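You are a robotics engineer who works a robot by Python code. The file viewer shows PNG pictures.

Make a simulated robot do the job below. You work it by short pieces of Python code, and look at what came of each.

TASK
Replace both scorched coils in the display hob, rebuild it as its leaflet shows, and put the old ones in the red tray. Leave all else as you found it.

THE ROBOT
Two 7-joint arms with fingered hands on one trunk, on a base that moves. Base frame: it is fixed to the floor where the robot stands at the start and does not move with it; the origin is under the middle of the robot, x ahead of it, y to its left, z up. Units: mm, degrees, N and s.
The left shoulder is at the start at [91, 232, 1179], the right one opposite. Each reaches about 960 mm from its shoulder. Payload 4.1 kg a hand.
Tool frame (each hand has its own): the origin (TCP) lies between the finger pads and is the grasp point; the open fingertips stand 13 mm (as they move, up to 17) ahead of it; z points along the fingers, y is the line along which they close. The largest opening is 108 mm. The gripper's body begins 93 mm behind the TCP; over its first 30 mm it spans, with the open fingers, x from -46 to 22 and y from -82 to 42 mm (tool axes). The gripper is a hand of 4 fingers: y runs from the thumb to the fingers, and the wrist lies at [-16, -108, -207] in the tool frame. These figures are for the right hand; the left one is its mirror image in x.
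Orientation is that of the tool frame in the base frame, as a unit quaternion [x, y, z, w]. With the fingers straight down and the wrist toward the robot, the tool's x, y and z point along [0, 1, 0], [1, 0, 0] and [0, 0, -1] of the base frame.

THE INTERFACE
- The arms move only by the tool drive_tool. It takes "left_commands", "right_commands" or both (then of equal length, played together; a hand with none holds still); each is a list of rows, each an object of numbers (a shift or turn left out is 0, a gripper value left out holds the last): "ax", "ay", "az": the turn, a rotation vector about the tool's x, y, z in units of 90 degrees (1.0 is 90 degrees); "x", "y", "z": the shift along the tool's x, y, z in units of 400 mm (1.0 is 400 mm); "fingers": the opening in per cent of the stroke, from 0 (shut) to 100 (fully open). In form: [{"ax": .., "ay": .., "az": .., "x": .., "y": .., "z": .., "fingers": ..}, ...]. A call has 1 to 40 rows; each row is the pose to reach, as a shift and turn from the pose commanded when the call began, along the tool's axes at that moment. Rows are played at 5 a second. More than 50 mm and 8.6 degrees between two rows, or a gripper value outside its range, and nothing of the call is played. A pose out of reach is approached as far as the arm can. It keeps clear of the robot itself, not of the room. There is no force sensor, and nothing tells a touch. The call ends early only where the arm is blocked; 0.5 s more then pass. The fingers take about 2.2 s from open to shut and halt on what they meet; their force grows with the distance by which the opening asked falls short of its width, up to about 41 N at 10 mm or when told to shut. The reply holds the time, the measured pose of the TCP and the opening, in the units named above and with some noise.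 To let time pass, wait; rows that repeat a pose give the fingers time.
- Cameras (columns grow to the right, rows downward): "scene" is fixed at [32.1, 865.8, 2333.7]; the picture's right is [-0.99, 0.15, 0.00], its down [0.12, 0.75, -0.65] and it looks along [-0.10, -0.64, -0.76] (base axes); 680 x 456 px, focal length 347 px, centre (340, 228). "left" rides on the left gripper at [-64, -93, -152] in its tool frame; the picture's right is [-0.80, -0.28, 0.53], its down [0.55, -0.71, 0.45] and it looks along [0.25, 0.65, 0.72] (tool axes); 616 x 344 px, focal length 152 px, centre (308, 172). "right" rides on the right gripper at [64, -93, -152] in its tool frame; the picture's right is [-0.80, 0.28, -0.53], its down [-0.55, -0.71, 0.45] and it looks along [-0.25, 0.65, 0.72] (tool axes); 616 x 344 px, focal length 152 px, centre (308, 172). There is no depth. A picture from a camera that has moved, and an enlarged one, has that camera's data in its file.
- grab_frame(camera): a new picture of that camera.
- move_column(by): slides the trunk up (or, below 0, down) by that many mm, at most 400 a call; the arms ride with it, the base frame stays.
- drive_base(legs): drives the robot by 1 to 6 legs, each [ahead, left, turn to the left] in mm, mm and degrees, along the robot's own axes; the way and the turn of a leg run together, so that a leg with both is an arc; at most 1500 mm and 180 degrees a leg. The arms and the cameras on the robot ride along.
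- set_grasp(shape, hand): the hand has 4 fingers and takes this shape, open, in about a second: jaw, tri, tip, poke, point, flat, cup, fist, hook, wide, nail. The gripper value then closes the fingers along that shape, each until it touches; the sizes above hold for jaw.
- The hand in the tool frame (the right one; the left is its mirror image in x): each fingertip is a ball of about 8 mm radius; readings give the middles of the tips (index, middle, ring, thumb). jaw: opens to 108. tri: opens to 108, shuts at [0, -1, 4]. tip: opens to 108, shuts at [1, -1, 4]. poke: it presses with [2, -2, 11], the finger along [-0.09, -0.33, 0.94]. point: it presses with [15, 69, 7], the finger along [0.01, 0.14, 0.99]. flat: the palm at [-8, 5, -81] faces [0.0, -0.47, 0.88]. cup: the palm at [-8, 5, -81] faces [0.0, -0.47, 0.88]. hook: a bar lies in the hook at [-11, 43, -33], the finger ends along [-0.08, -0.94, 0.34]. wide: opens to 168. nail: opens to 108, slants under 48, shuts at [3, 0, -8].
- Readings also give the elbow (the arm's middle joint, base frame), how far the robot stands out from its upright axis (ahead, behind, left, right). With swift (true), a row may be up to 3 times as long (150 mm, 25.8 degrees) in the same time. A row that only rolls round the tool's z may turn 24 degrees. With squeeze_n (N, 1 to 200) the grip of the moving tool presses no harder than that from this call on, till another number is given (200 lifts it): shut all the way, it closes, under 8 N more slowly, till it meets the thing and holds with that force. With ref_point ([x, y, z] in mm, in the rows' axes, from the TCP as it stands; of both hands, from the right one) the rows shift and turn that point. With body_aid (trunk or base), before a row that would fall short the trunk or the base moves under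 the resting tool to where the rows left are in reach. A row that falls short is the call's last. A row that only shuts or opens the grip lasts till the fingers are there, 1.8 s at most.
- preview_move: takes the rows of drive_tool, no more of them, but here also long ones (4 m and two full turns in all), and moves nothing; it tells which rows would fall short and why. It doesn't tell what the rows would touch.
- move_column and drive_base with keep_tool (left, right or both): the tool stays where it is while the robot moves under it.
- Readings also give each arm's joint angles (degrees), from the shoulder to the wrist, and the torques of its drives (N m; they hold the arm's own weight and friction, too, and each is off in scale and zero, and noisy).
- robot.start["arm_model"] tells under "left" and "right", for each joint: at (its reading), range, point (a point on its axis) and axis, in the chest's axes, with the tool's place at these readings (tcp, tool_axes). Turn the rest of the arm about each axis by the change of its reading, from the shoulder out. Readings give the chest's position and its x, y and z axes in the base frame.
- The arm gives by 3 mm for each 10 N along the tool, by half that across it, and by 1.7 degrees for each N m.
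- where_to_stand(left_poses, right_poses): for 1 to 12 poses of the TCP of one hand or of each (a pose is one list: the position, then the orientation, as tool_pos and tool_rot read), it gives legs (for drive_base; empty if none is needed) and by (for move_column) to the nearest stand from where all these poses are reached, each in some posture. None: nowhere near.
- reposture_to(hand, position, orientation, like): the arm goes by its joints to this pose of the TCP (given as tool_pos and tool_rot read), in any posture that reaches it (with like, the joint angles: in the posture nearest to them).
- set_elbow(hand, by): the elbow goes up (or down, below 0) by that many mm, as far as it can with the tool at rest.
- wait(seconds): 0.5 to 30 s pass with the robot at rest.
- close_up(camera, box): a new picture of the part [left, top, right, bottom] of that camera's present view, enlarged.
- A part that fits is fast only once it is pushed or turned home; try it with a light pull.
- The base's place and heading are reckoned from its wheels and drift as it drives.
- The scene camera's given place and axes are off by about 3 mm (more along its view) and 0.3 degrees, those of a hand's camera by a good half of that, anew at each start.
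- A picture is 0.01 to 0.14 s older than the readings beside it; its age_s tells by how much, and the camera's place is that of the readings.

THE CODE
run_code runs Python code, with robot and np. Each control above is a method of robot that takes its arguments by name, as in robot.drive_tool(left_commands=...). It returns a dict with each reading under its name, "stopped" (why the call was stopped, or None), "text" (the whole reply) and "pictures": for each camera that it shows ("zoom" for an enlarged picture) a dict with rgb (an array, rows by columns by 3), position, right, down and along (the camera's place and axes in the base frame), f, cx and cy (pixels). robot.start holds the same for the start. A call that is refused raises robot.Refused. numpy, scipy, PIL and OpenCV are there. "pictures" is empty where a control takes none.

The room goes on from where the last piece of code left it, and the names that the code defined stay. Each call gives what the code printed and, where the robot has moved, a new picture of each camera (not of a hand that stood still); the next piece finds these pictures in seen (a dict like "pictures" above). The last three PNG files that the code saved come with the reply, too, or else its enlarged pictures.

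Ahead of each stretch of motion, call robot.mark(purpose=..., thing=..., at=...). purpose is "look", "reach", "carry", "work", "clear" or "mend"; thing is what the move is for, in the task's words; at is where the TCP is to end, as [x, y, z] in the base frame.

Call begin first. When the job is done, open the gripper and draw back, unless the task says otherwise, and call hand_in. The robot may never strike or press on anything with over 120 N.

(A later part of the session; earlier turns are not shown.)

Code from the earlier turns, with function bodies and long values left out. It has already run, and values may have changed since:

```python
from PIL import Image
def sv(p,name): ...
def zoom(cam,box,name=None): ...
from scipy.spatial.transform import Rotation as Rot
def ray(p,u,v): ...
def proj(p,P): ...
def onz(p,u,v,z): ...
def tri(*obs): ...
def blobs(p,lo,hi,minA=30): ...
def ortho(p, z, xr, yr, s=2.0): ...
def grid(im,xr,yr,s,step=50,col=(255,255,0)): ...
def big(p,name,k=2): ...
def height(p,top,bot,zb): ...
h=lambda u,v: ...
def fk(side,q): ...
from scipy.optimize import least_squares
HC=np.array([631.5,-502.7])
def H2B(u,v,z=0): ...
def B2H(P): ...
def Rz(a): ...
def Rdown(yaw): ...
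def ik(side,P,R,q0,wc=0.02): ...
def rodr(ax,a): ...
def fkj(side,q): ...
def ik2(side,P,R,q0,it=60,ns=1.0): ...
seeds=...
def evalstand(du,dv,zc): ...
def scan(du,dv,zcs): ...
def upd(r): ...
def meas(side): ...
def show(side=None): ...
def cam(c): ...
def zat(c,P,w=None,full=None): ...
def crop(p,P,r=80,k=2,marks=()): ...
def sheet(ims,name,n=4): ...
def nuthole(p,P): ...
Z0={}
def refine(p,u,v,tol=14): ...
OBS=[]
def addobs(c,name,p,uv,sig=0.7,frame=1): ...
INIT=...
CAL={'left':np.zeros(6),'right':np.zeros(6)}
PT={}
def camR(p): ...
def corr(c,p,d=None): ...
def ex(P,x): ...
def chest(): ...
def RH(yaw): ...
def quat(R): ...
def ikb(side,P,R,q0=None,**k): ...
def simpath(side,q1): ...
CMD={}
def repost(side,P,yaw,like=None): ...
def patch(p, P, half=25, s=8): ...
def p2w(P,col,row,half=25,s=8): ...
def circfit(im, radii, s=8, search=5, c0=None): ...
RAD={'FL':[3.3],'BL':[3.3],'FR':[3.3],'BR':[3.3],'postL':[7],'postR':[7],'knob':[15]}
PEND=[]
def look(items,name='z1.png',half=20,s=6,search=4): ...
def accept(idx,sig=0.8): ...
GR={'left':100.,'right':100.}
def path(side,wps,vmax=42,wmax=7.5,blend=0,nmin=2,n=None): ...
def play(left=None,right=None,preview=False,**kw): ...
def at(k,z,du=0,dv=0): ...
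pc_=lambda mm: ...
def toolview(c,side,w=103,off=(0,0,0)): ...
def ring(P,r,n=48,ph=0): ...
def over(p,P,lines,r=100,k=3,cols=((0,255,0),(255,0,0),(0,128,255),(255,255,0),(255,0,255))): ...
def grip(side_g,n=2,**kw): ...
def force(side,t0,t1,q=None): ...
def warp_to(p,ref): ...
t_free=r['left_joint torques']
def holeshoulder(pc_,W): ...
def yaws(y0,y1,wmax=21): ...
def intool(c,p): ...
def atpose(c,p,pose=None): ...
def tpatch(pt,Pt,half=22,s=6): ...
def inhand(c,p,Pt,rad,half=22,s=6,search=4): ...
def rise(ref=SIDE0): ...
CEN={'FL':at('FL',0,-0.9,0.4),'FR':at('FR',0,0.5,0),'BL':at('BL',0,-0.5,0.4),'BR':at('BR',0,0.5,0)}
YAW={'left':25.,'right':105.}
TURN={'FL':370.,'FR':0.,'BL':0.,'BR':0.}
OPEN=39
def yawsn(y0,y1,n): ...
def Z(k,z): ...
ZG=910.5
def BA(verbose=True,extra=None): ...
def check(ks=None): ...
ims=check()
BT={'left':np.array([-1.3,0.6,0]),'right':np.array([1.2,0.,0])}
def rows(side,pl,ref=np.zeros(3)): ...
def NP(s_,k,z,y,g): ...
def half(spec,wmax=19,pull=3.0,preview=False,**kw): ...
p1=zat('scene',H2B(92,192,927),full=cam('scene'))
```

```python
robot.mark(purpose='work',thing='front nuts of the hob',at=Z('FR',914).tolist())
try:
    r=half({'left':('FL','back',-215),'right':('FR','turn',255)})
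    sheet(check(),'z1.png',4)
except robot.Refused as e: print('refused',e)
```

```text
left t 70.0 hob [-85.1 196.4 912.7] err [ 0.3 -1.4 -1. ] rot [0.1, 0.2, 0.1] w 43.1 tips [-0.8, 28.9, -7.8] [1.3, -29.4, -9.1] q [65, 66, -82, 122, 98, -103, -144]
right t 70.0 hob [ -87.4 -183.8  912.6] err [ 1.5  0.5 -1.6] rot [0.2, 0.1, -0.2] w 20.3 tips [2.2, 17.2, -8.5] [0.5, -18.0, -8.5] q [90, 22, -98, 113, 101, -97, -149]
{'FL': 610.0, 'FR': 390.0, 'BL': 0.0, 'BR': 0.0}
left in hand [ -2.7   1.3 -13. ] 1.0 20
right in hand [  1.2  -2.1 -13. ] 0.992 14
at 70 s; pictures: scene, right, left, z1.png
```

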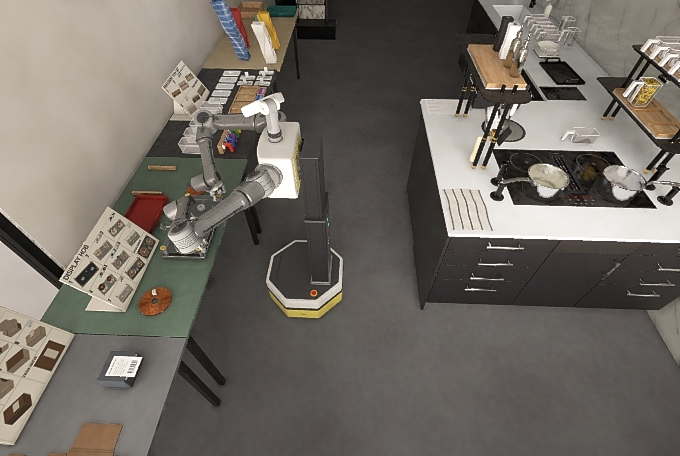

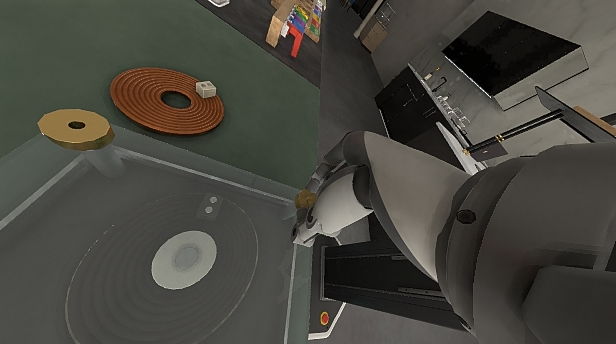

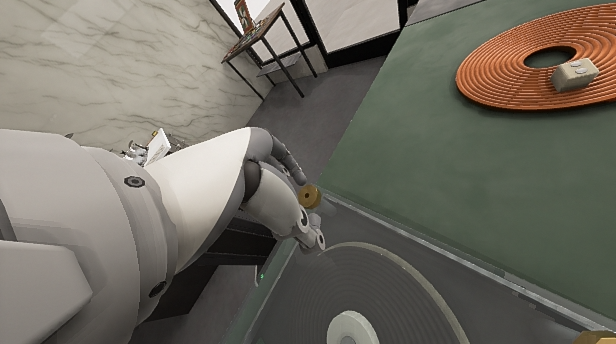

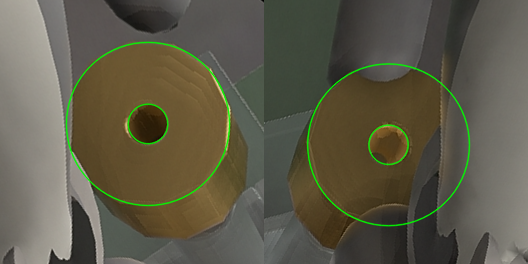

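```python
robot.mark(purpose='work',thing='front nuts of the hob',at=Z('FL',916).tolist())
r=half({'left':('FL','turn',25),'right':('FR','back',15)},pull=4)
ims=check()
def gap(c,k,dz=0):
    p=corr(c,zat(c,PT[k])); W=PT[k]+[0,0,dz]
    return over(p,W,[ring(W,14),ring(PT[k]-[0,0,19],8)],60,3)
sc=cam('scene');ims.append(crop(zat('scene',H2B(-92,192,920)),H2B(-92,192,920),44,3))
ims.append(toolview('left','left',103))
sheet(ims,'z1.png',3)
print(force('left',t_free,r['left_joint torques'])[0],r['left_joint torques'])
```

```text
left t 76.3 hob [-85.  201.5 913.6] err [ 1.2  1.3 -2.9] rot [0.0, 0.0, -0.0] w 18.9 tips [-1.5, 19.6, -7.1] [-1.1, -17.0, -8.8] q [17, 75, -54, 143, 15, -86, 100]
right t 76.3 hob [ -87.  -187.2  914.5] err [ 0.5 -1.4  1.4] rot [0.0, 0.0, 0.2] w 42.7 tips [0.5, 28.6, -7.9] [-1.4, -30.0, -9.0] q [51, 41, -84, 138, 15, -91, 89]
{'FL': 850.0, 'FR': 390.0, 'BL': 0.0, 'BR': 0.0}
left in hand [ -1.5   1.2 -13. ] 1.005 22
right in hand [  1.6  -2.4 -13. ] 0.997 16
[-5.  -3.3  2.7] [8.5, 15.6, 7.06, 3.16, -2.01, 0.2, 0.02]
at 76 s; pictures: scene, right, left, z1.png
```

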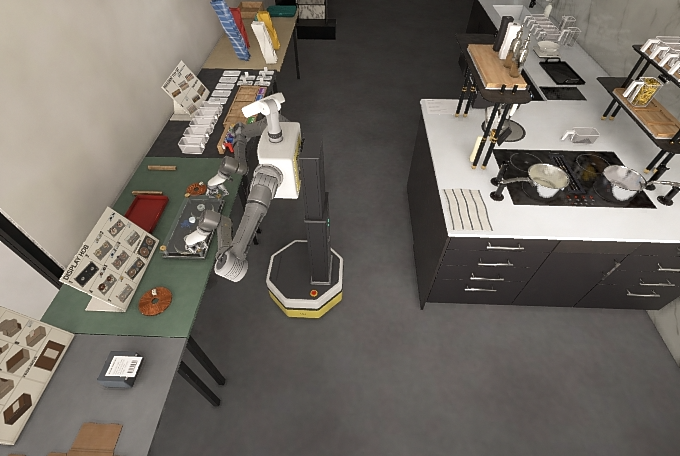

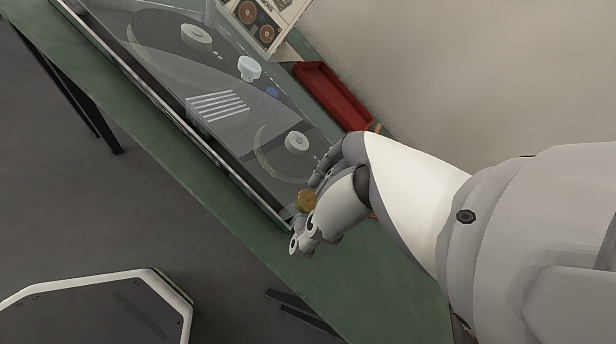

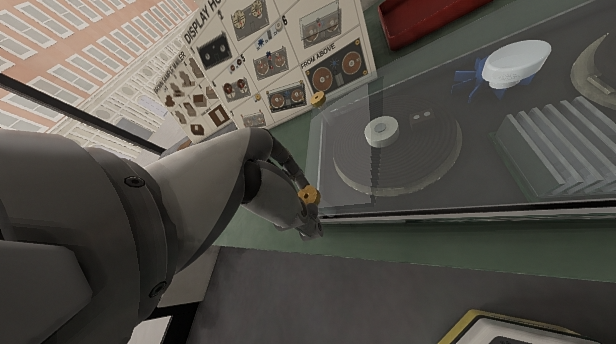

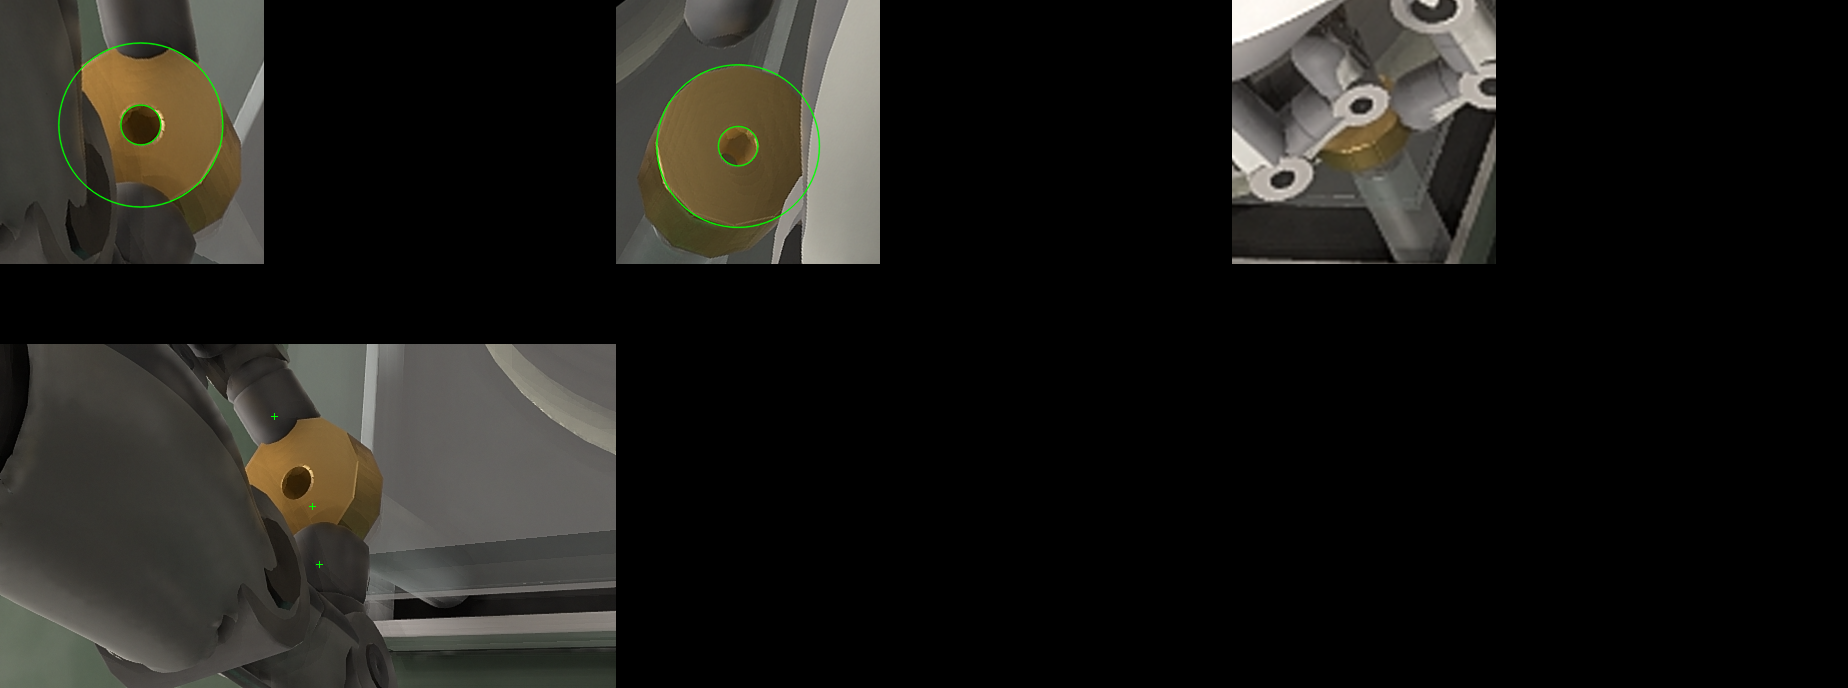

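```python
RAD.update({k:[2.9] for k in ('oL1','oL2','oR1','oR2','nS1','nS2','nL1','nL2')})
def pnp(c,idx,st=1.0,sr=0.1,DZ={}):
    """pose fix of the present view from PEND entries; returns function that fixes a picture"""
    def f(d):
        r=[(proj(corr(c,PEND[i][2],CAL[c]+d),PT[PEND[i][1]]+[0,0,DZ.get(PEND[i][1],0)])-PEND[i][3])/1.0 for i in idx]
        return np.r_[np.concatenate(r),d/([st]*3+[sr]*3)]
    s=least_squares(f,np.zeros(6),loss='soft_l1');print('pnp',np.round(s.x,2).tolist(),'res',np.round(s.fun[:-6],1).tolist())
    return lambda p:corr(c,p,CAL[c]+s.x)
def axis_z(p,uv,P):
    o,d=ray(p,*uv);t=((P-o)[:2]@d[:2])/(d[:2]@d[:2]);Q=o+t*d;return Q[2],np.linalg.norm((Q-P)[:2])
look([('left','BL'),('left','postL'),('left','oL1'),('left','oL2'),('left','FL',PT['FL']+[0,0,2.4])],'z1.png',half=20,s=6,search=4)
fx=pnp('left',range(4),st=2)
print(axis_z(fx(PEND[4][2]),PEND[4][3],PT['FL']),PT['FL'][2])
```

```text
0 left BL [ 97.8 196.2 923.6] d [-1.  -1.5  0. ] scale 0.999 q 27.5
1 left postL [  6.7 110.5 900.3] d [ 0.6 -0.2  0. ] scale 0.981 q 8.5
2 left oL1 [  6.2  71.5 898.7] d [-0.4 -1.3  0. ] scale 0.992 q 11.7
3 left oL2 [  6.1  61.6 898.7] d [-0.3 -1.4  0. ] scale 0.990 q 11.6
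4 left FL [-84.8 197.5 926.1] d [ 0.3 -1.7  0. ] scale 0.999 q 21.3
pnp [-0.91, 0.11, 0.74, 0.03, -0.05, 0.0] res [-0.4, -0.9, 6.1, 1.2, 0.0, -0.3, -1.0, 0.1]
(np.float64(926.0527895387096), np.float64(0.7384627372530891)) 923.6575792237213
at 76 s; pictures: z1.png
```

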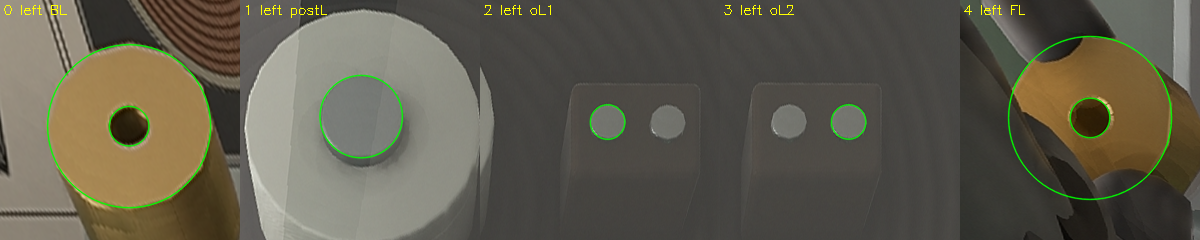

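```python
import io, contextlib
def quiet(f,*a,**k):
    with contextlib.redirect_stdout(io.StringIO()): return f(*a,**k)
def nutheight(c,k,feats,dz,name='z1.png'):
    quiet(look,[(c,f) for f in feats]+[(c,k,PT[k]+[0,0,dz])],name,half=20,s=6,search=5)
    fx=quiet(pnp,c,range(len(PEND)-1),st=2);z,e=axis_z(fx(PEND[-1][2]),PEND[-1][3],PT[k])
    print(k,'rise %.2f (thread %.2f) miss %.1f'%(z-PT[k][2],TURN[k]/360,e),'n',len(PEND)-1);return z-PT[k][2]
FEAT={'FL':['BL','oL1','oL2'],'FR':['BR','oR1','oR2','nS1']}
robot.mark(purpose='work',thing='front nuts of the hob',at=Z('FL',916).tolist())
r=half({'left':('FL','back',-215),'right':('FR','turn',255)},wmax=21)
nutheight('right','FR',FEAT['FR'],TURN['FR']/360,'z1.png')
r=half({'left':('FL','turn',25),'right':('FR','back',15)},wmax=21,pull=4)
nutheight('left','FL',FEAT['FL'],TURN['FL']/360+1,'z2.png')
```

```text
left t 81.6 hob [-84.6 197.  912.2] err [ 0.8 -0.8 -2.2] rot [-0.5, 0.1, -0.1] w 42.4 tips [-1.6, 28.6, -8.2] [1.9, -28.5, -9.3] q [65, 67, -82, 121, 97, -103, -145]
right t 81.6 hob [ -87.9 -184.   913.7] err [ 1.1  0.3 -1.2] rot [-0.1, 0.5, -0.2] w 20.3 tips [1.4, 17.4, -6.7] [-0.4, -19.1, -9.3] q [90, 22, -99, 112, 101, -97, -149]
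{'FL': 850.0, 'FR': 630.0, 'BL': 0.0, 'BR': 0.0}
FR rise 1.70 (thread 1.75) miss 0.0 n 4
left t 86.8 hob [-85.2 200.  914.1] err [ 1.1 -0.1 -3.1] rot [-0.5, 0.0, 0.0] w 19.5 tips [-1.8, 18.0, -8.5] [-0.8, -16.7, -9.1] q [18, 76, -55, 143, 15, -85, 101]
right t 86.8 hob [ -88.3 -186.7  913.3] err [-0.8 -0.9 -0.5] rot [0.1, 0.4, -0.0] w 43.6 tips [0.3, 28.4, -8.0] [-0.5, -29.2, -8.5] q [52, 41, -85, 138, 16, -90, 91]
{'FL': 1090.0, 'FR': 630.0, 'BL': 0.0, 'BR': 0.0}
FL rise 3.21 (thread 3.03) miss 0.8 n 3
at 87 s; pictures: scene, z1.png, z2.png
```

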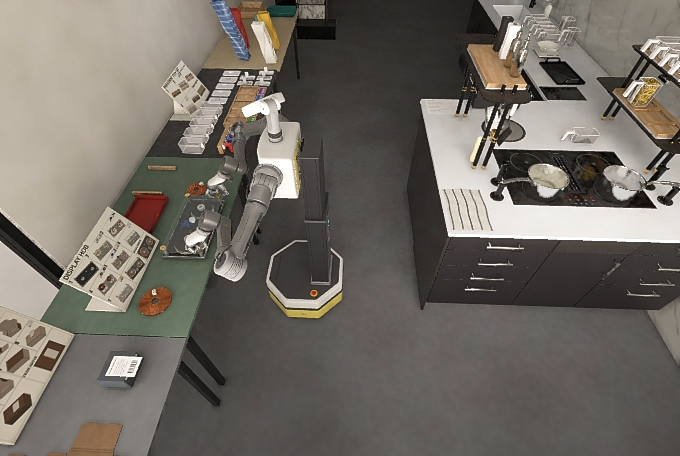

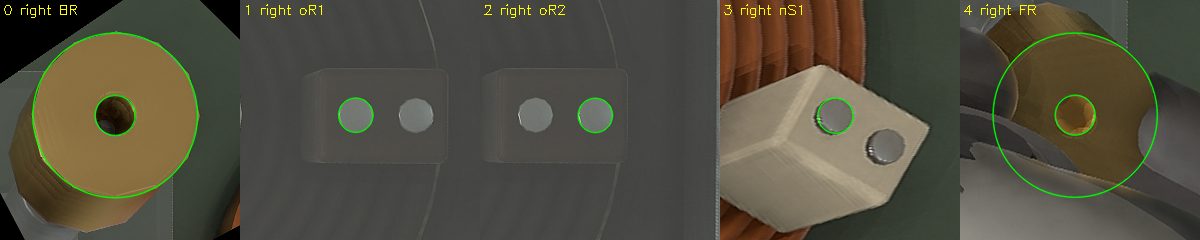

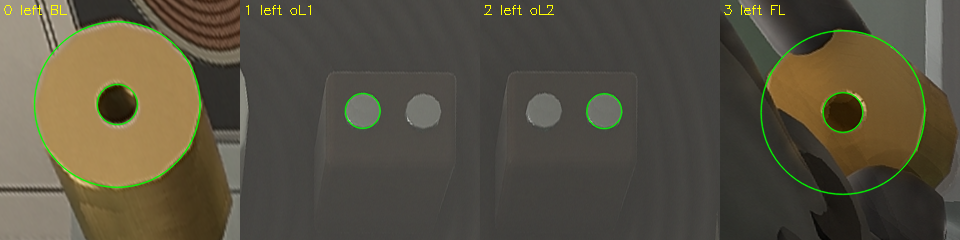

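```python
for it in range(3):
    r=half({'left':('FL','back',-215),'right':('FR','turn',255)},wmax=21)
    nutheight('right','FR',FEAT['FR'],TURN['FR']/360,'z1.png')
    if r['stopped']: break
    r=half({'left':('FL','turn',25),'right':('FR','back',15)},wmax=21,pull=4)
    h_=nutheight('left','FL',FEAT['FL'],TURN['FL']/360+1,'z2.png')
    if r['stopped'] or abs(h_-TURN['FL']/360)>0.8: break
```

```text
left t 92.4 hob [-84.9 197.  914.3] err [ 0.5 -0.8 -0.7] rot [-0.5, 0.2, 0.1] w 42.8 tips [0.1, 29.1, -8.3] [2.0, -29.0, -9.7] q [65, 67, -81, 122, 98, -104, -145]
right t 92.4 hob [ -86.9 -183.5  914.3] err [ 2.1  0.8 -1.3] rot [0.0, 0.2, 0.0] w 21.2 tips [2.3, 17.7, -8.1] [1.1, -18.0, -8.4] q [91, 22, -99, 113, 102, -96, -149]
{'FL': 1090.0, 'FR': 870.0, 'BL': 0.0, 'BR': 0.0}
FR rise 2.20 (thread 2.42) miss 0.1 n 4
left t 97.9 hob [-86.8 200.8 914.6] err [-0.6  0.7 -3.3] rot [-0.2, -0.2, 0.0] w 19.8 tips [-1.8, 18.4, -8.3] [-1.3, -17.9, -9.7] q [16, 74, -52, 143, 14, -86, 100]
right t 97.9 hob [ -86.8 -186.   915. ] err [ 0.7 -0.2  0.6] rot [0.3, 0.2, -0.0] w 42.9 tips [1.7, 28.4, -8.2] [-1.1, -29.9, -9.0] q [52, 41, -86, 138, 15, -90, 91]
{'FL': 1330.0, 'FR': 870.0, 'BL': 0.0, 'BR': 0.0}
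FL rise 3.91 (thread 3.69) miss 0.7 n 3
left t 103.3 hob [-85.5 197.6 914.4] err [-0.1 -0.2 -1.3] rot [-0.1, 0.4, -0.2] w 43.2 tips [-1.3, 29.2, -8.2] [0.8, -29.2, -8.8] q [66, 67, -83, 121, 98, -102, -145]
right t 103.3 hob [ -87.9 -184.   914.7] err [ 1.1  0.3 -1.5] rot [0.2, -0.0, 0.0] w 20.1 tips [2.5, 18.1, -7.7] [0.9, -17.8, -9.0] q [93, 21, -101, 113, 102, -94, -149]
{'FL': 1330.0, 'FR': 1110.0, 'BL': 0.0, 'BR': 0.0}
FR rise 3.03 (thread 3.08) miss 0.0 n 4
left t 108.8 hob [-86.2 198.7 918.9] err [-0.  -1.4  0.4] rot [-0.4, -0.3, -0.1] w 20.4 tips [-1.1, 17.7, -8.2] [-1.4, -17.8, -9.4] q [19, 76, -55, 144, 15, -85, 102]
right t 108.8 hob [ -86.1 -186.5  914.8] err [ 1.4 -0.7 -0.3] rot [0.2, 0.1, -0.1] w 42.1 tips [0.6, 29.9, -6.5] [-0.7, -29.1, -9.8] q [45, 39, -78, 137, 14, -94, 83]
{'FL': 1570.0, 'FR': 1110.0, 'BL': 0.0, 'BR': 0.0}
FL rise 7.79 (thread 4.36) miss 1.1 n 3
at 109 s; pictures: scene, left, z1.png, z2.png
```

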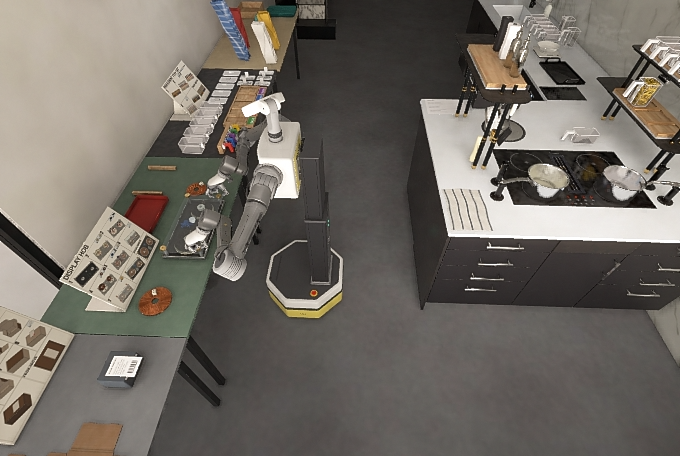

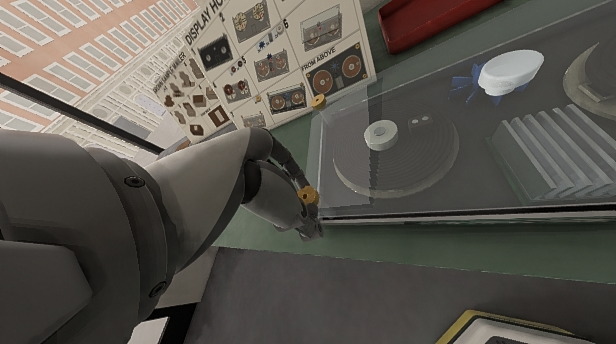

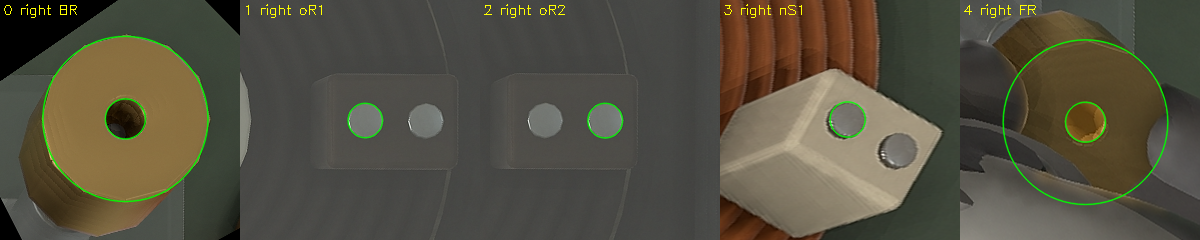

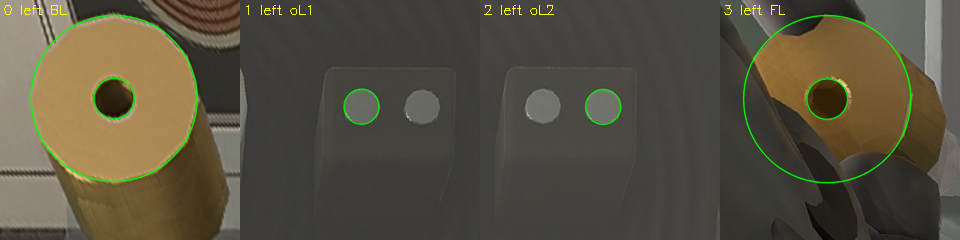

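```python
dS=(PT['nS1']-PT['nS2']);dS[2]=0;dS/=np.linalg.norm(dS)
ims=[]
for key in (('left','termS'),('right','termS')):
    p=corr(key[0],Z0[key]);C=(PT['nS1']+PT['nS2'])/2+dS*44;C[2]=860
    im=patch(p,C,75,4);ce,sc_,q=circfit(im,[15],4,6);W_=p2w(C,ce[0],ce[1],75,4);print(B2H(W_),sc_*15,np.linalg.norm((W_-(PT['nS1']+PT['nS2'])/2)[:2]))
    ims.append(grid(im,(-75,75),(-75,75),4,25))
sheet(ims,'z1.png',2)
p=corr('right',Z0['right','termS']);big(p,'z2.png')
p=corr('right',Z0['right','tray1']);big(p,'z3.png')
```

```text
[ 100.2 -304.8  860. ] 16.56217954846523 44.22271045469909
[  98.7 -307.   860. ] 16.5745856456065 41.618691284772765
at 109 s; pictures: z1.png, z2.png, z3.png
```

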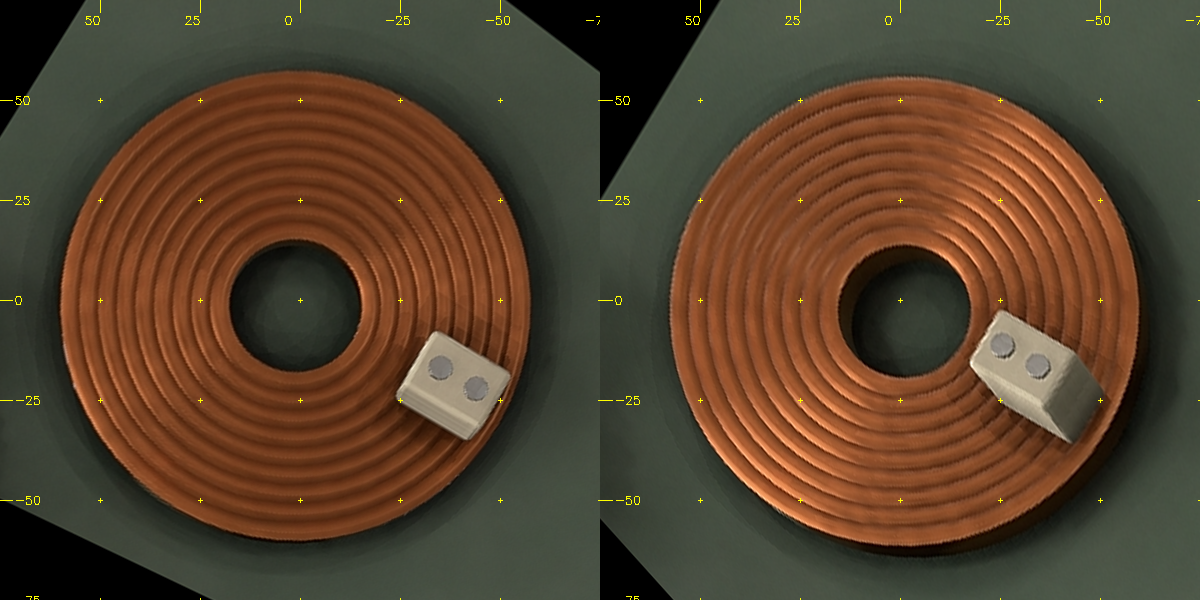

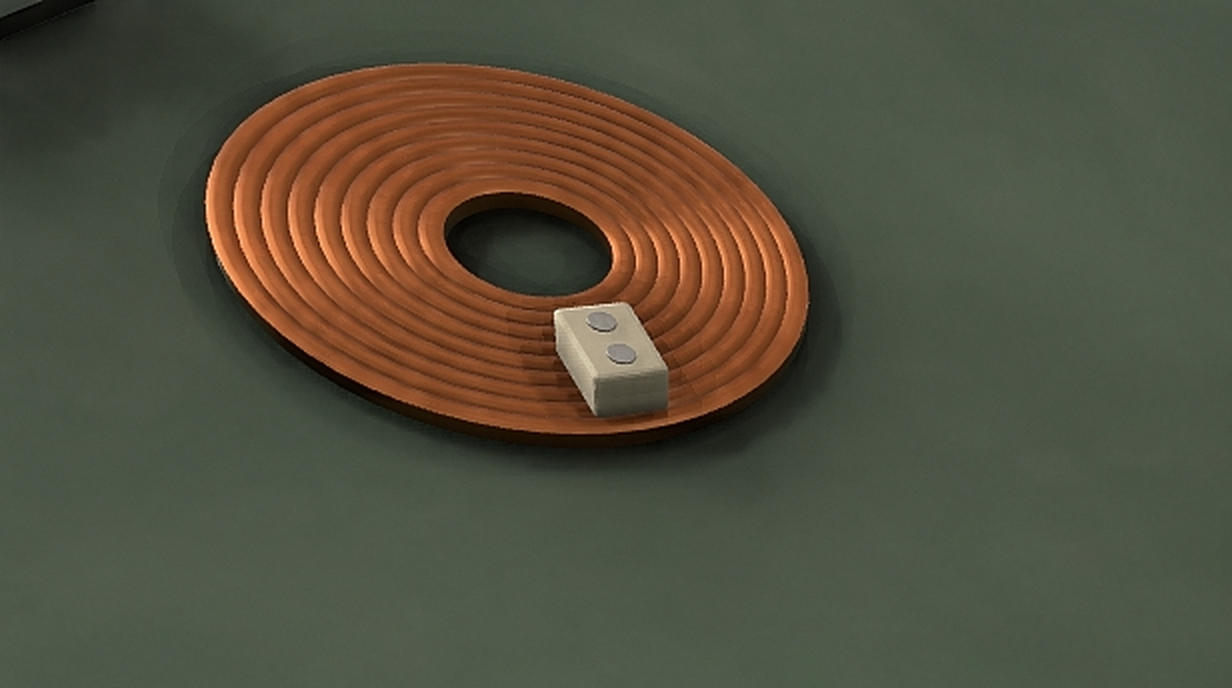

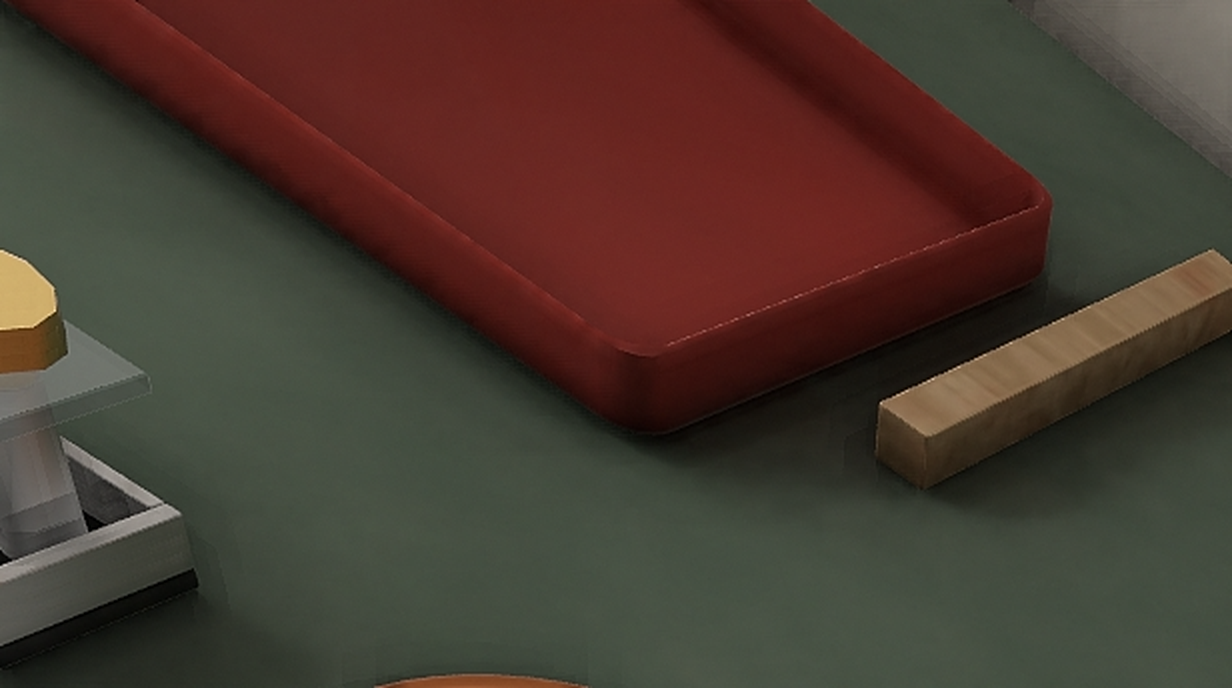

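```python
def down_from(p,top,bot,zt):
    T=onz(p,top[0]/2,top[1]/2,zt);z,e=axis_z(p,(bot[0]/2,bot[1]/2),T);return B2H(T),round(zt-z,1),round(e,1)
p=corr('right',Z0['right','termS'])
print('block',down_from(p,(594,377),(597,416),873.5),down_from(p,(668,369),(667,407),873.5))
print('coil',down_from(p,(512,192),(515,209),859),down_from(p,(590,434),(590,446),859))
p=corr('right',Z0['right','tray1'])
print('rest',down_from(p,(926,437),(924,489),873),down_from(p,(879,402),(877,457),873))
print('tray',down_from(p,(645,355),(645,434),883),down_from(p,(1051,205),(1044,272),883))
print('hob rim',down_from(p,(181,513),(199,587),872))
```

```text
block (array([  66.5, -348.2,  873.5]), np.float64(14.7), np.float64(0.2)) (array([  79.6, -356.3,  873.5]), np.float64(14.6), np.float64(0.2))
coil (array([ 110.1, -293.4,  859. ]), np.float64(5.9), np.float64(0.3)) (array([  61.1, -350.9,  859. ]), np.float64(4.7), np.float64(0.1))
rest (array([ 290.7, -264.3,  873. ]), np.float64(18.5), np.float64(0.8)) (array([ 291.3, -249. ,  873. ]), np.float64(19.3), np.float64(0.5))
tray (array([ 238.6, -218.2,  883. ]), np.float64(25.5), np.float64(0.6)) (array([ 414.2, -222.1,  883. ]), np.float64(24.1), np.float64(0.7))
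hob rim (array([ 114.4, -203. ,  872. ]), np.float64(21.7), np.float64(0.1))
at 109 s; pictures: none, as the robot has not moved
```

```python
ZT=853.4
PARK={'FL':H2B(-80,305),'BL':H2B(-20,305),'FR':H2B(-70,-295),'BR':H2B(-10,-295)}
def ZP(P,z): Q=np.array(P,float).copy();Q[2]=z;return Q
robot.mark(purpose='carry',thing='front left nut of the hob',at=ZP(PARK['FL'],854).tolist())
P=CMD['left'][0]
pl=path('left',[(ZP(P,936),None,0,10),(ZP(PARK['FL'],930),RH(-75),0),(ZP(PARK['FL'],868),RH(-90),0,30)],blend=0.5)
play(pl,preview=True)
r=play(pl)
ims=check(['left'])
cam('right');cam('scene')
ims+= [toolview('left','left',130),crop(corr('right',zat('right',PT['FL'])),PT['FL'],60,3),crop(corr('left',zat('left',PT['FL']-[0,0,10])),PT['FL']-[0,0,10],90,2)]
sheet(ims,'z1.png',2)
```

```text
every row is in reach
left fingertips at the last pose, as now bent (base frame): [[605.0, -206.0, 876.0], [620.0, -188.0, 932.0], [638.0, -190.0, 939.0], [613.0, -172.0, 878.0]]
left t 113.1 hob [-78.3 303.9 869.3] err [ 1.7 -1.1  1.3] rot [-0.1, -0.0, -0.2] w 21.2 tips [-1.1, 17.7, -8.2] [-1.4, -17.8, -9.4] q [18, 82, -36, 104, 116, -62, -79]
left in hand [  0.1   1.8 -13. ] 1.005 15
at 113 s; pictures: scene, left, z1.png
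```

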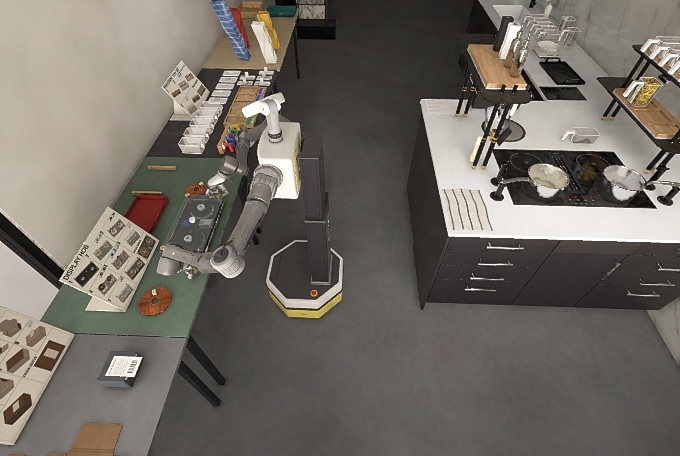

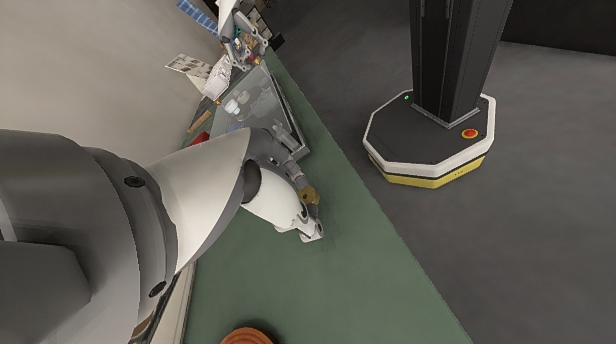

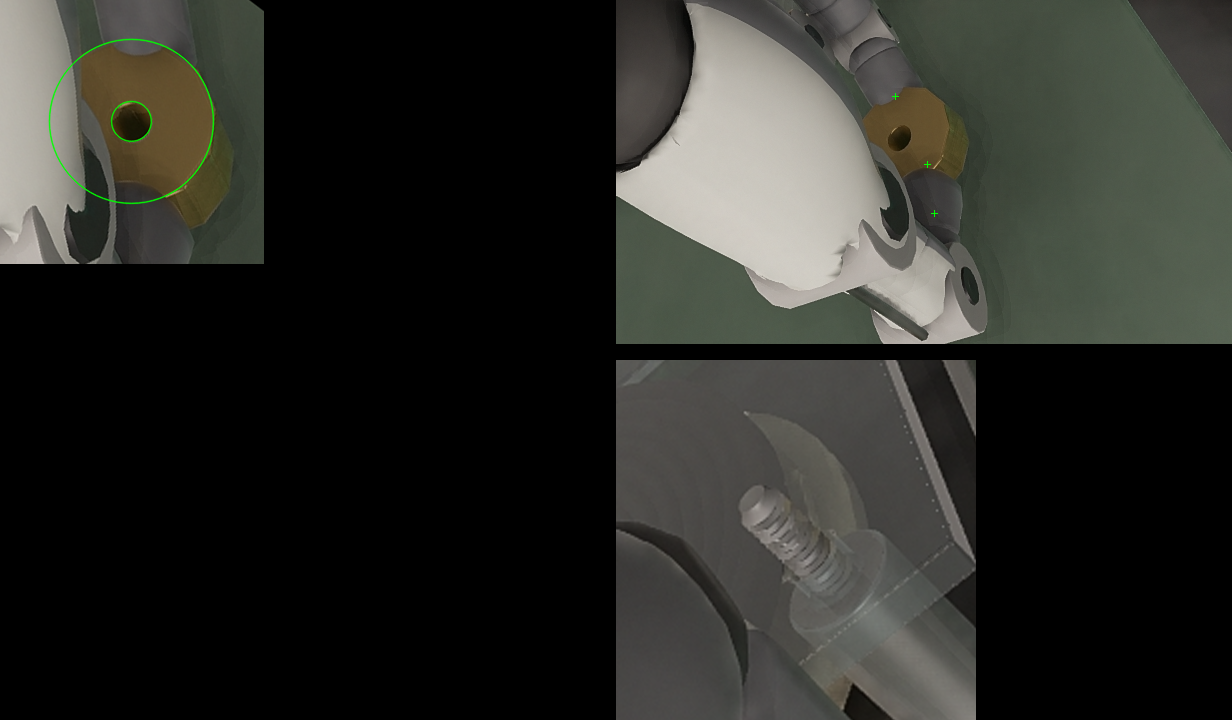

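```python
p=corr('left',zat('left',PT['FL']-[0,0,10]));STUDPIC=p
W_=PT['FL']
im=over(p,W_-[0,0,10],[ring(W_-[0,0,19],8),ring(W_-[0,0,14],4),ring(W_-[0,0,5],2)],60,8);
Image.fromarray(np.hstack([im,crop(p,W_-[0,0,10],60,8)])).save('z1.png')
P=CMD['left'][0];R=CMD['left'][1]
r=play([(ZP(P,z),R,0) for z in (862,857,855,854.2)])
print(r['left_joint torques'])
robot.mark(purpose='clear',thing='front left nut of the hob',at=ZP(P,900).tolist())
r=play([(ZP(P,854.2),R,OPEN)]*2)
ims=check(['left'])
sheet(ims,'z2.png')
```

```text
left t 114.5 hob [-79.5 306.3 853.9] err [ 0.5  1.3 -0.3] rot [0.0, 0.0, -0.0] w 21.1 tips [-1.1, 17.7, -8.2] [-1.2, -17.2, -9.2] q [18, 81, -36, 103, 115, -62, -80]
[10.04, 20.75, 7.21, 0.29, 0.14, 0.16, -0.06]
left t 116.2 hob [-79.6 306.1 854. ] err [ 0.4  1.1 -0.2] rot [0.0, 0.0, -0.0] w 41.7 tips [0.0, 28.2, -7.9] [1.8, -29.2, -9.6] q [18, 81, -36, 103, 115, -62, -80]
left in hand [ -0.9  -1.3 -13. ] 0.995 19
at 116 s; pictures: scene, left, z1.png, z2.png
```

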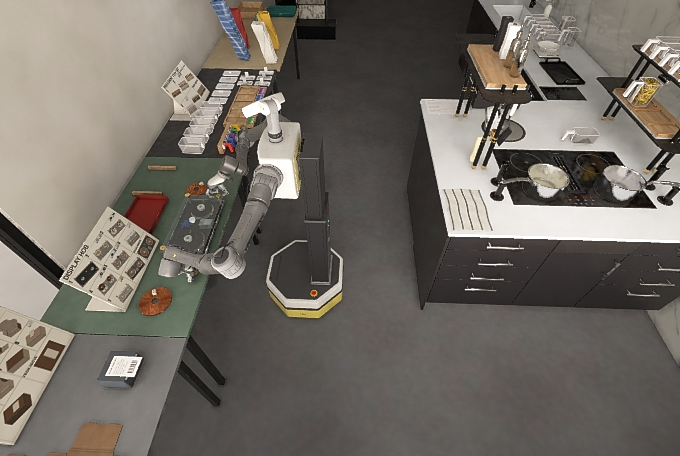

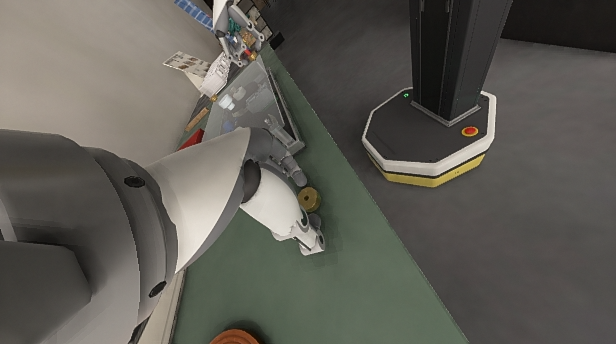

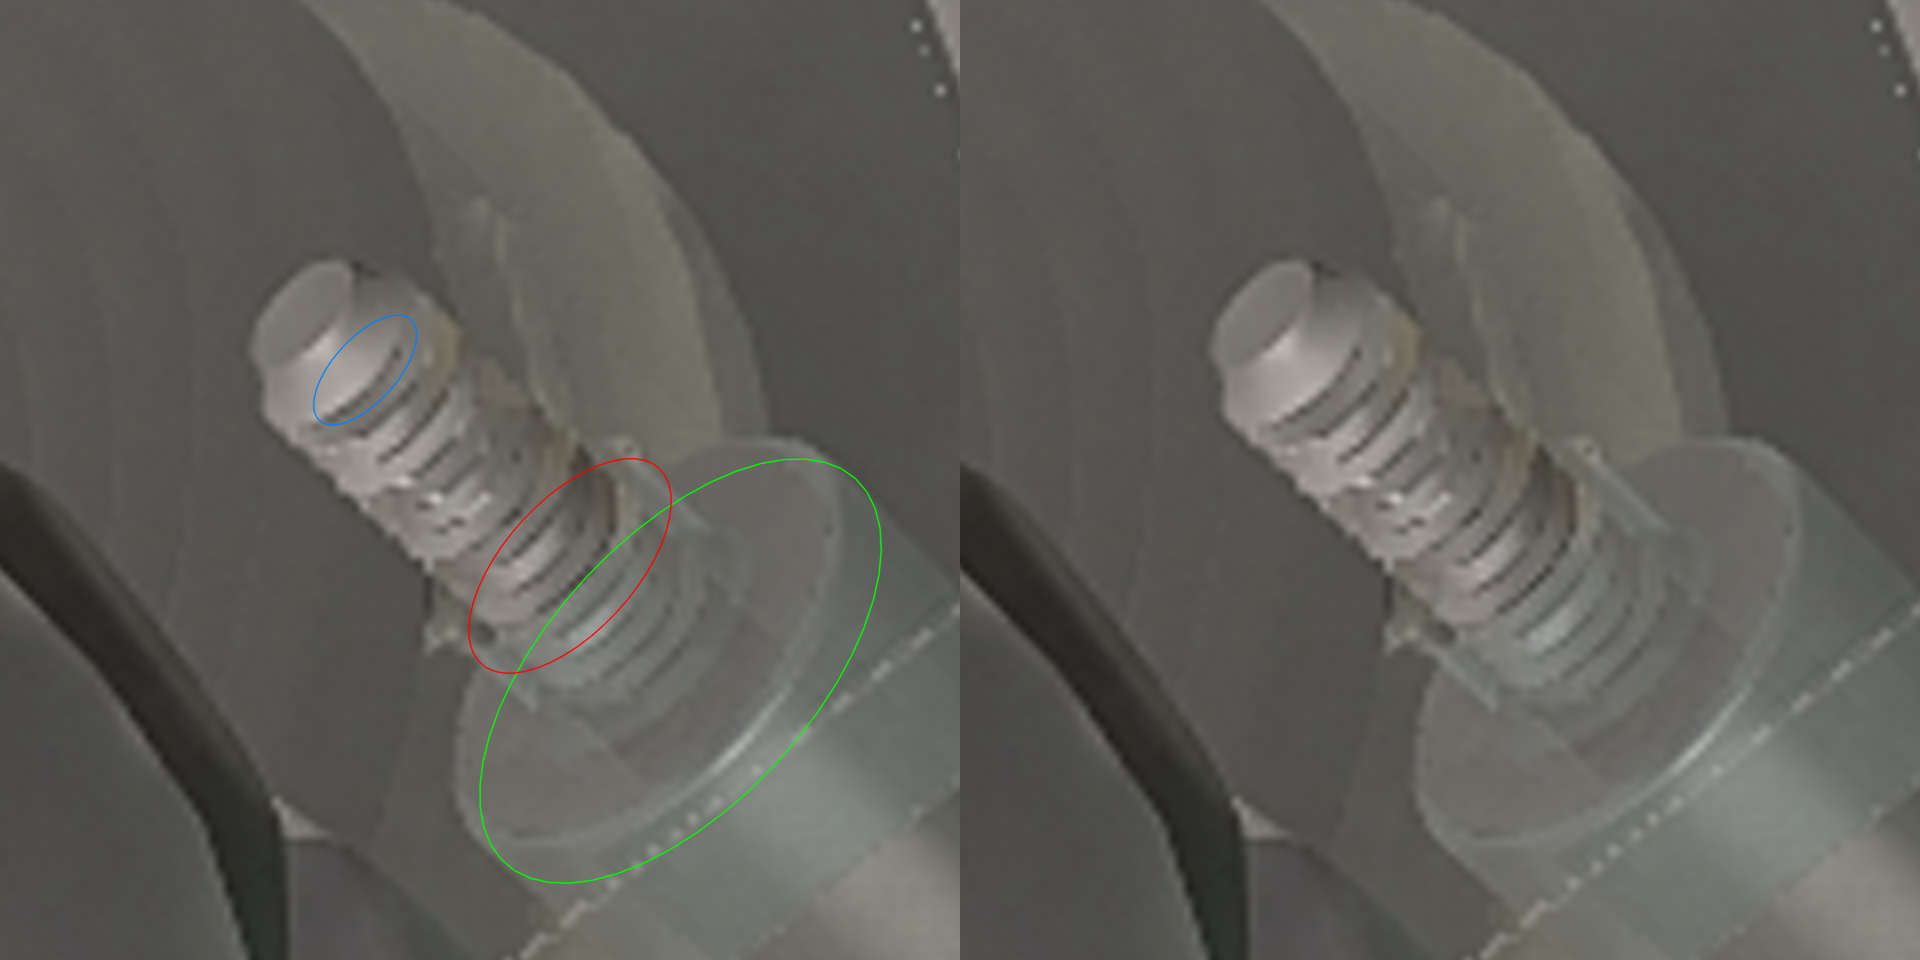

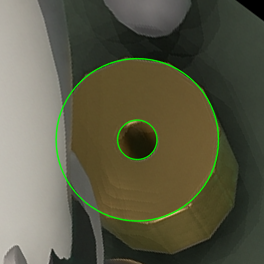

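```python
PARKED={'FL':dict(P=CMD['left'][0].copy(),yaw=-90,inhand=np.array([-0.4,-0.6,-12.]))}
cp,cR=chest()
for side,k,y0,rng in (('left','BL',-90,(range(-105,-286,-30),range(-75,106,30))),('right','BR',90,(range(105,286,30),range(75,-106,-30)))):
    qs=ikb(side,Z(k,912),RH(y0),seeds[side][1])[0]
    for ys in rng:
        q=qs.copy()
        for y in ys:
            q,e,m,el=ikb(side,Z(k,912),RH(y),q,it=20,ns=0.5);print(side,y,np.round(q),round(e,1),round(m),B2H(cp+cR@el))
```

```text
left -105 [ 51.  57. -47.  75. 110. -84. -82.] 0.0 31 [-191.9  361.  1167.2]
left -135 [  60.   50.  -54.   64.  110. -101. -109.] 0.0 14 [-147.6  314.2 1179.2]
left -165 [  66.   45.  -66.   60.  107. -109. -135.] 0.0 6 [-120.3  278.4 1196.4]
left -195 [  71.   45.  -78.   67.  101. -110. -157.] 0.0 5 [-110.1  267.5 1217.5]
left -225 [  75.   48.  -89.   80.   92. -105. -172.] 23.8 0 [-110.6  275.4 1243.7]
left -255 [  87.   51. -110.   96.   85.  -89. -172.] 106.8 0 [-110.9  277.2 1306.9]
left -285 [ 107.   43. -147.  108.   76.  -56. -172.] 142.3 0 [-103.   209.8 1407.9]
left -75 [ 44.  64. -45.  90. 103. -63. -51.] 0.0 52 [-240.3  401.6 1168. ]
left -45 [ 39.  70. -50. 104.  78. -45.  -6.] 0.0 40 [-274.9  425.9 1176.9]
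left -15 [ 33.  67. -48. 111.  45. -53.  42.] 0.0 33 [-290.4  423.2 1143.5]
left 15 [ 32.  59. -46. 113.  28. -76.  72.] 0.0 31 [-276.6  396.9 1103. ]
left 45 [ 36.  51. -47. 110.  24. -99.  96.] 0.0 16 [-242.3  356.2 1077.2]
left 75 [  42.   45.  -49.  102.   29. -115.  121.] 7.8 0 [-202.2  316.8 1077. ]
left 105 [  59.   49.  -68.   93.   61. -115.  159.] 10.1 0 [-149.2  308.3 1162.1]
right 105 [ 64.  35. -62.  83. 102. -67. -55.] 0.0 48 [-116.7 -510.3 1160.8]
right 135 [ 70.  26. -62.  66. 109. -87. -87.] 0.0 28 [ -93.7 -444.7 1172.8]
right 165 [  76.   17.  -68.   50.  109. -103. -117.] 0.0 12 [ -82.  -371.9 1191.1]
right 195 [  80.   10.  -77.   45.  105. -110. -144.] 0.0 5 [ -82.5 -323.1 1203.8]
right 225 [  84.   11.  -88.   56.  101. -110. -165.] 0.0 5 [ -79.7 -320.2 1220.9]
right 255 [  87.   15.  -96.   72.   92. -104. -172.] 53.6 0 [ -74.4 -340.2 1244.9]
right 285 [  97.   18. -112.   89.   87.  -86. -172.] 129.5 0 [ -73.1 -344.5 1313.8]
right 75 [ 61.  41. -67.  98.  79. -50. -13.] 0.0 46 [-139.1 -553.1 1155.5]
right 45 [ 55.  40. -67. 106.  47. -56.  33.] 0.0 38 [-157.8 -558.7 1120.3]
right 15 [ 51.  34. -65. 108.  27. -76.  64.] 0.0 36 [-162.9 -528.3 1081.5]
right -15 [ 51.  26. -64. 104.  20. -97.  89.] 0.0 18 [-154.8 -476.4 1060.9]
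right -45 [  52.   16.  -61.   94.   19. -115.  110.] 0.2 0 [-147.8 -414.7 1050.9]
right -75 [  64.   15.  -69.   85.   45. -115.  146.] 47.0 0 [-109.8 -385.9 1112.2]
right -105 [  76.   14.  -79.   72.   76. -115.  172.] 24.5 0 [ -84.7 -353.9 1182.2]
at 116 s; pictures: none, as the robot has not moved
```

```python
robot.mark(purpose='reach',thing='back left nut of the hob',at=Z('BL',912).tolist())
P=CMD['left'][0];T=NP('left','BL',938,-195,OPEN)
pl=path('left',[(ZP(P,872),RH(-92),OPEN,14),(ZP(P,945),RH(-112),OPEN),(ZP(T[0],950),RH(-180),OPEN),T],blend=0.8,wmax=7.6)
play(pl,preview=True)
r=play(pl);YAW['left']=-195.
cam('left');p=zat('left',PT['BL'])
W_,sc_,q,im=inhand('left',p,np.array([0,0,938-923.6]),[3.3,13.6],search=6);print(W_,sc_,q)
sheet([im,toolview('left','left',130)],'z1.png',2)
```

```text
every row is in reach
left fingertips at the last pose, as now bent (base frame): [[741.0, -317.0, 946.0], [765.0, -340.0, 989.0], [761.0, -357.0, 998.0], [792.0, -343.0, 947.0]]
left t 120.1 hob [ 98.  196.  937.2] err [-1.1 -0.4 -0.8] rot [-0.1, 0.2, -0.2] w 41.9 tips [0.0, 28.2, -7.9] [1.2, -29.9, -9.8] q [75, 48, -82, 71, 106, -109, -156]
[-2.5 -0.  14.4] 1.0166380582169239 22.440305464543183
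at 120 s; pictures: scene, left, z1.png
```

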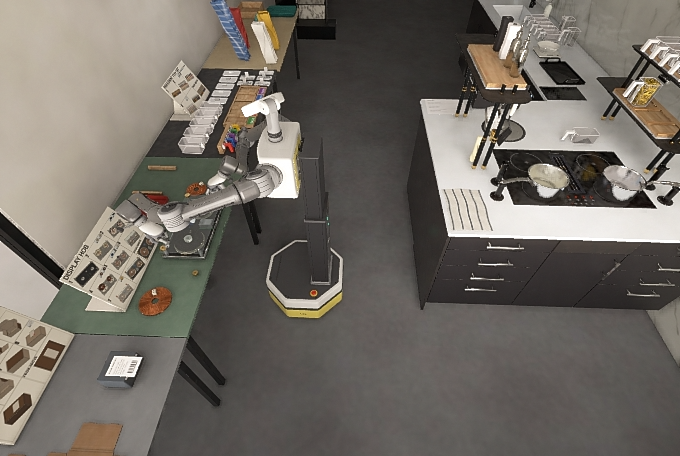

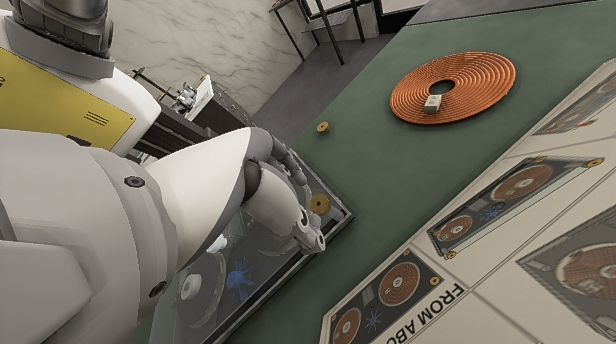

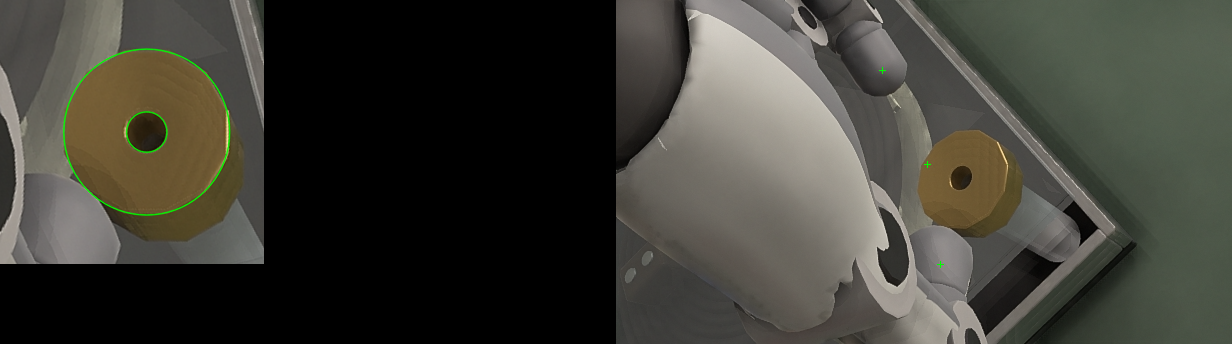

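```python
CEN['BL']=at('BL',0,0.7,0.6)
r=play(path('left',[NP('left','BL',912,-195,OPEN)+(12,)]))
robot.mark(purpose='work',thing='nuts of the hob',at=Z('BL',914).tolist())
half({'left':('BL','turn',45),'right':('FR','turn',255)},wmax=21,preview=True)
r=half({'left':('BL','turn',45),'right':('FR','turn',255)},wmax=21)
nutheight('right','FR',FEAT['FR'],TURN['FR']/360,'z1.png')
sheet(check(),'z2.png')
```

```text
left t 121.3 hob [ 99.8 196.6 910.7] err [ 0.  -0.3 -1.3] rot [-0.2, 0.4, -0.1] w 41.9 tips [0.0, 28.2, -7.9] [1.2, -29.9, -9.8] q [73, 46, -83, 68, 104, -108, -158]
every row is in reach
left fingertips at the last pose, as now bent (base frame): [[789.0, -311.0, 921.0], [757.0, -320.0, 964.0], [744.0, -309.0, 973.0], [740.0, -342.0, 922.0]]
right fingertips at the last pose, as now bent (base frame): [[498.0, -693.0, 924.0], [503.0, -659.0, 968.0], [489.0, -648.0, 977.0], [521.0, -640.0, 926.0]]
left t 126.6 hob [ 97.4 199.4 913.1] err [-0.8  0.6 -0.7] rot [-0.1, 0.0, 0.1] w 20.0 tips [-1.7, 17.3, -7.7] [-1.7, -17.6, -9.3] q [54, 64, -76, 114, 36, -87, 116]
right t 126.6 hob [ -87.1 -184.3  915.1] err [ 1.8  0.  -1.8] rot [-0.2, 0.2, -0.0] w 20.0 tips [2.2, 17.6, -6.7] [1.1, -18.3, -8.8] q [90, 22, -98, 113, 101, -98, -149]
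{'FL': 1570.0, 'FR': 1350.0, 'BL': 240.0, 'BR': 0.0}
FR rise 3.84 (thread 3.75) miss 0.1 n 4
left in hand [ -1.1   0.8 -13. ] 1.011 24
right in hand [  1.4  -1.9 -13. ] 0.99 15
at 127 s; pictures: scene, right, left, z1.png, z2.png
```

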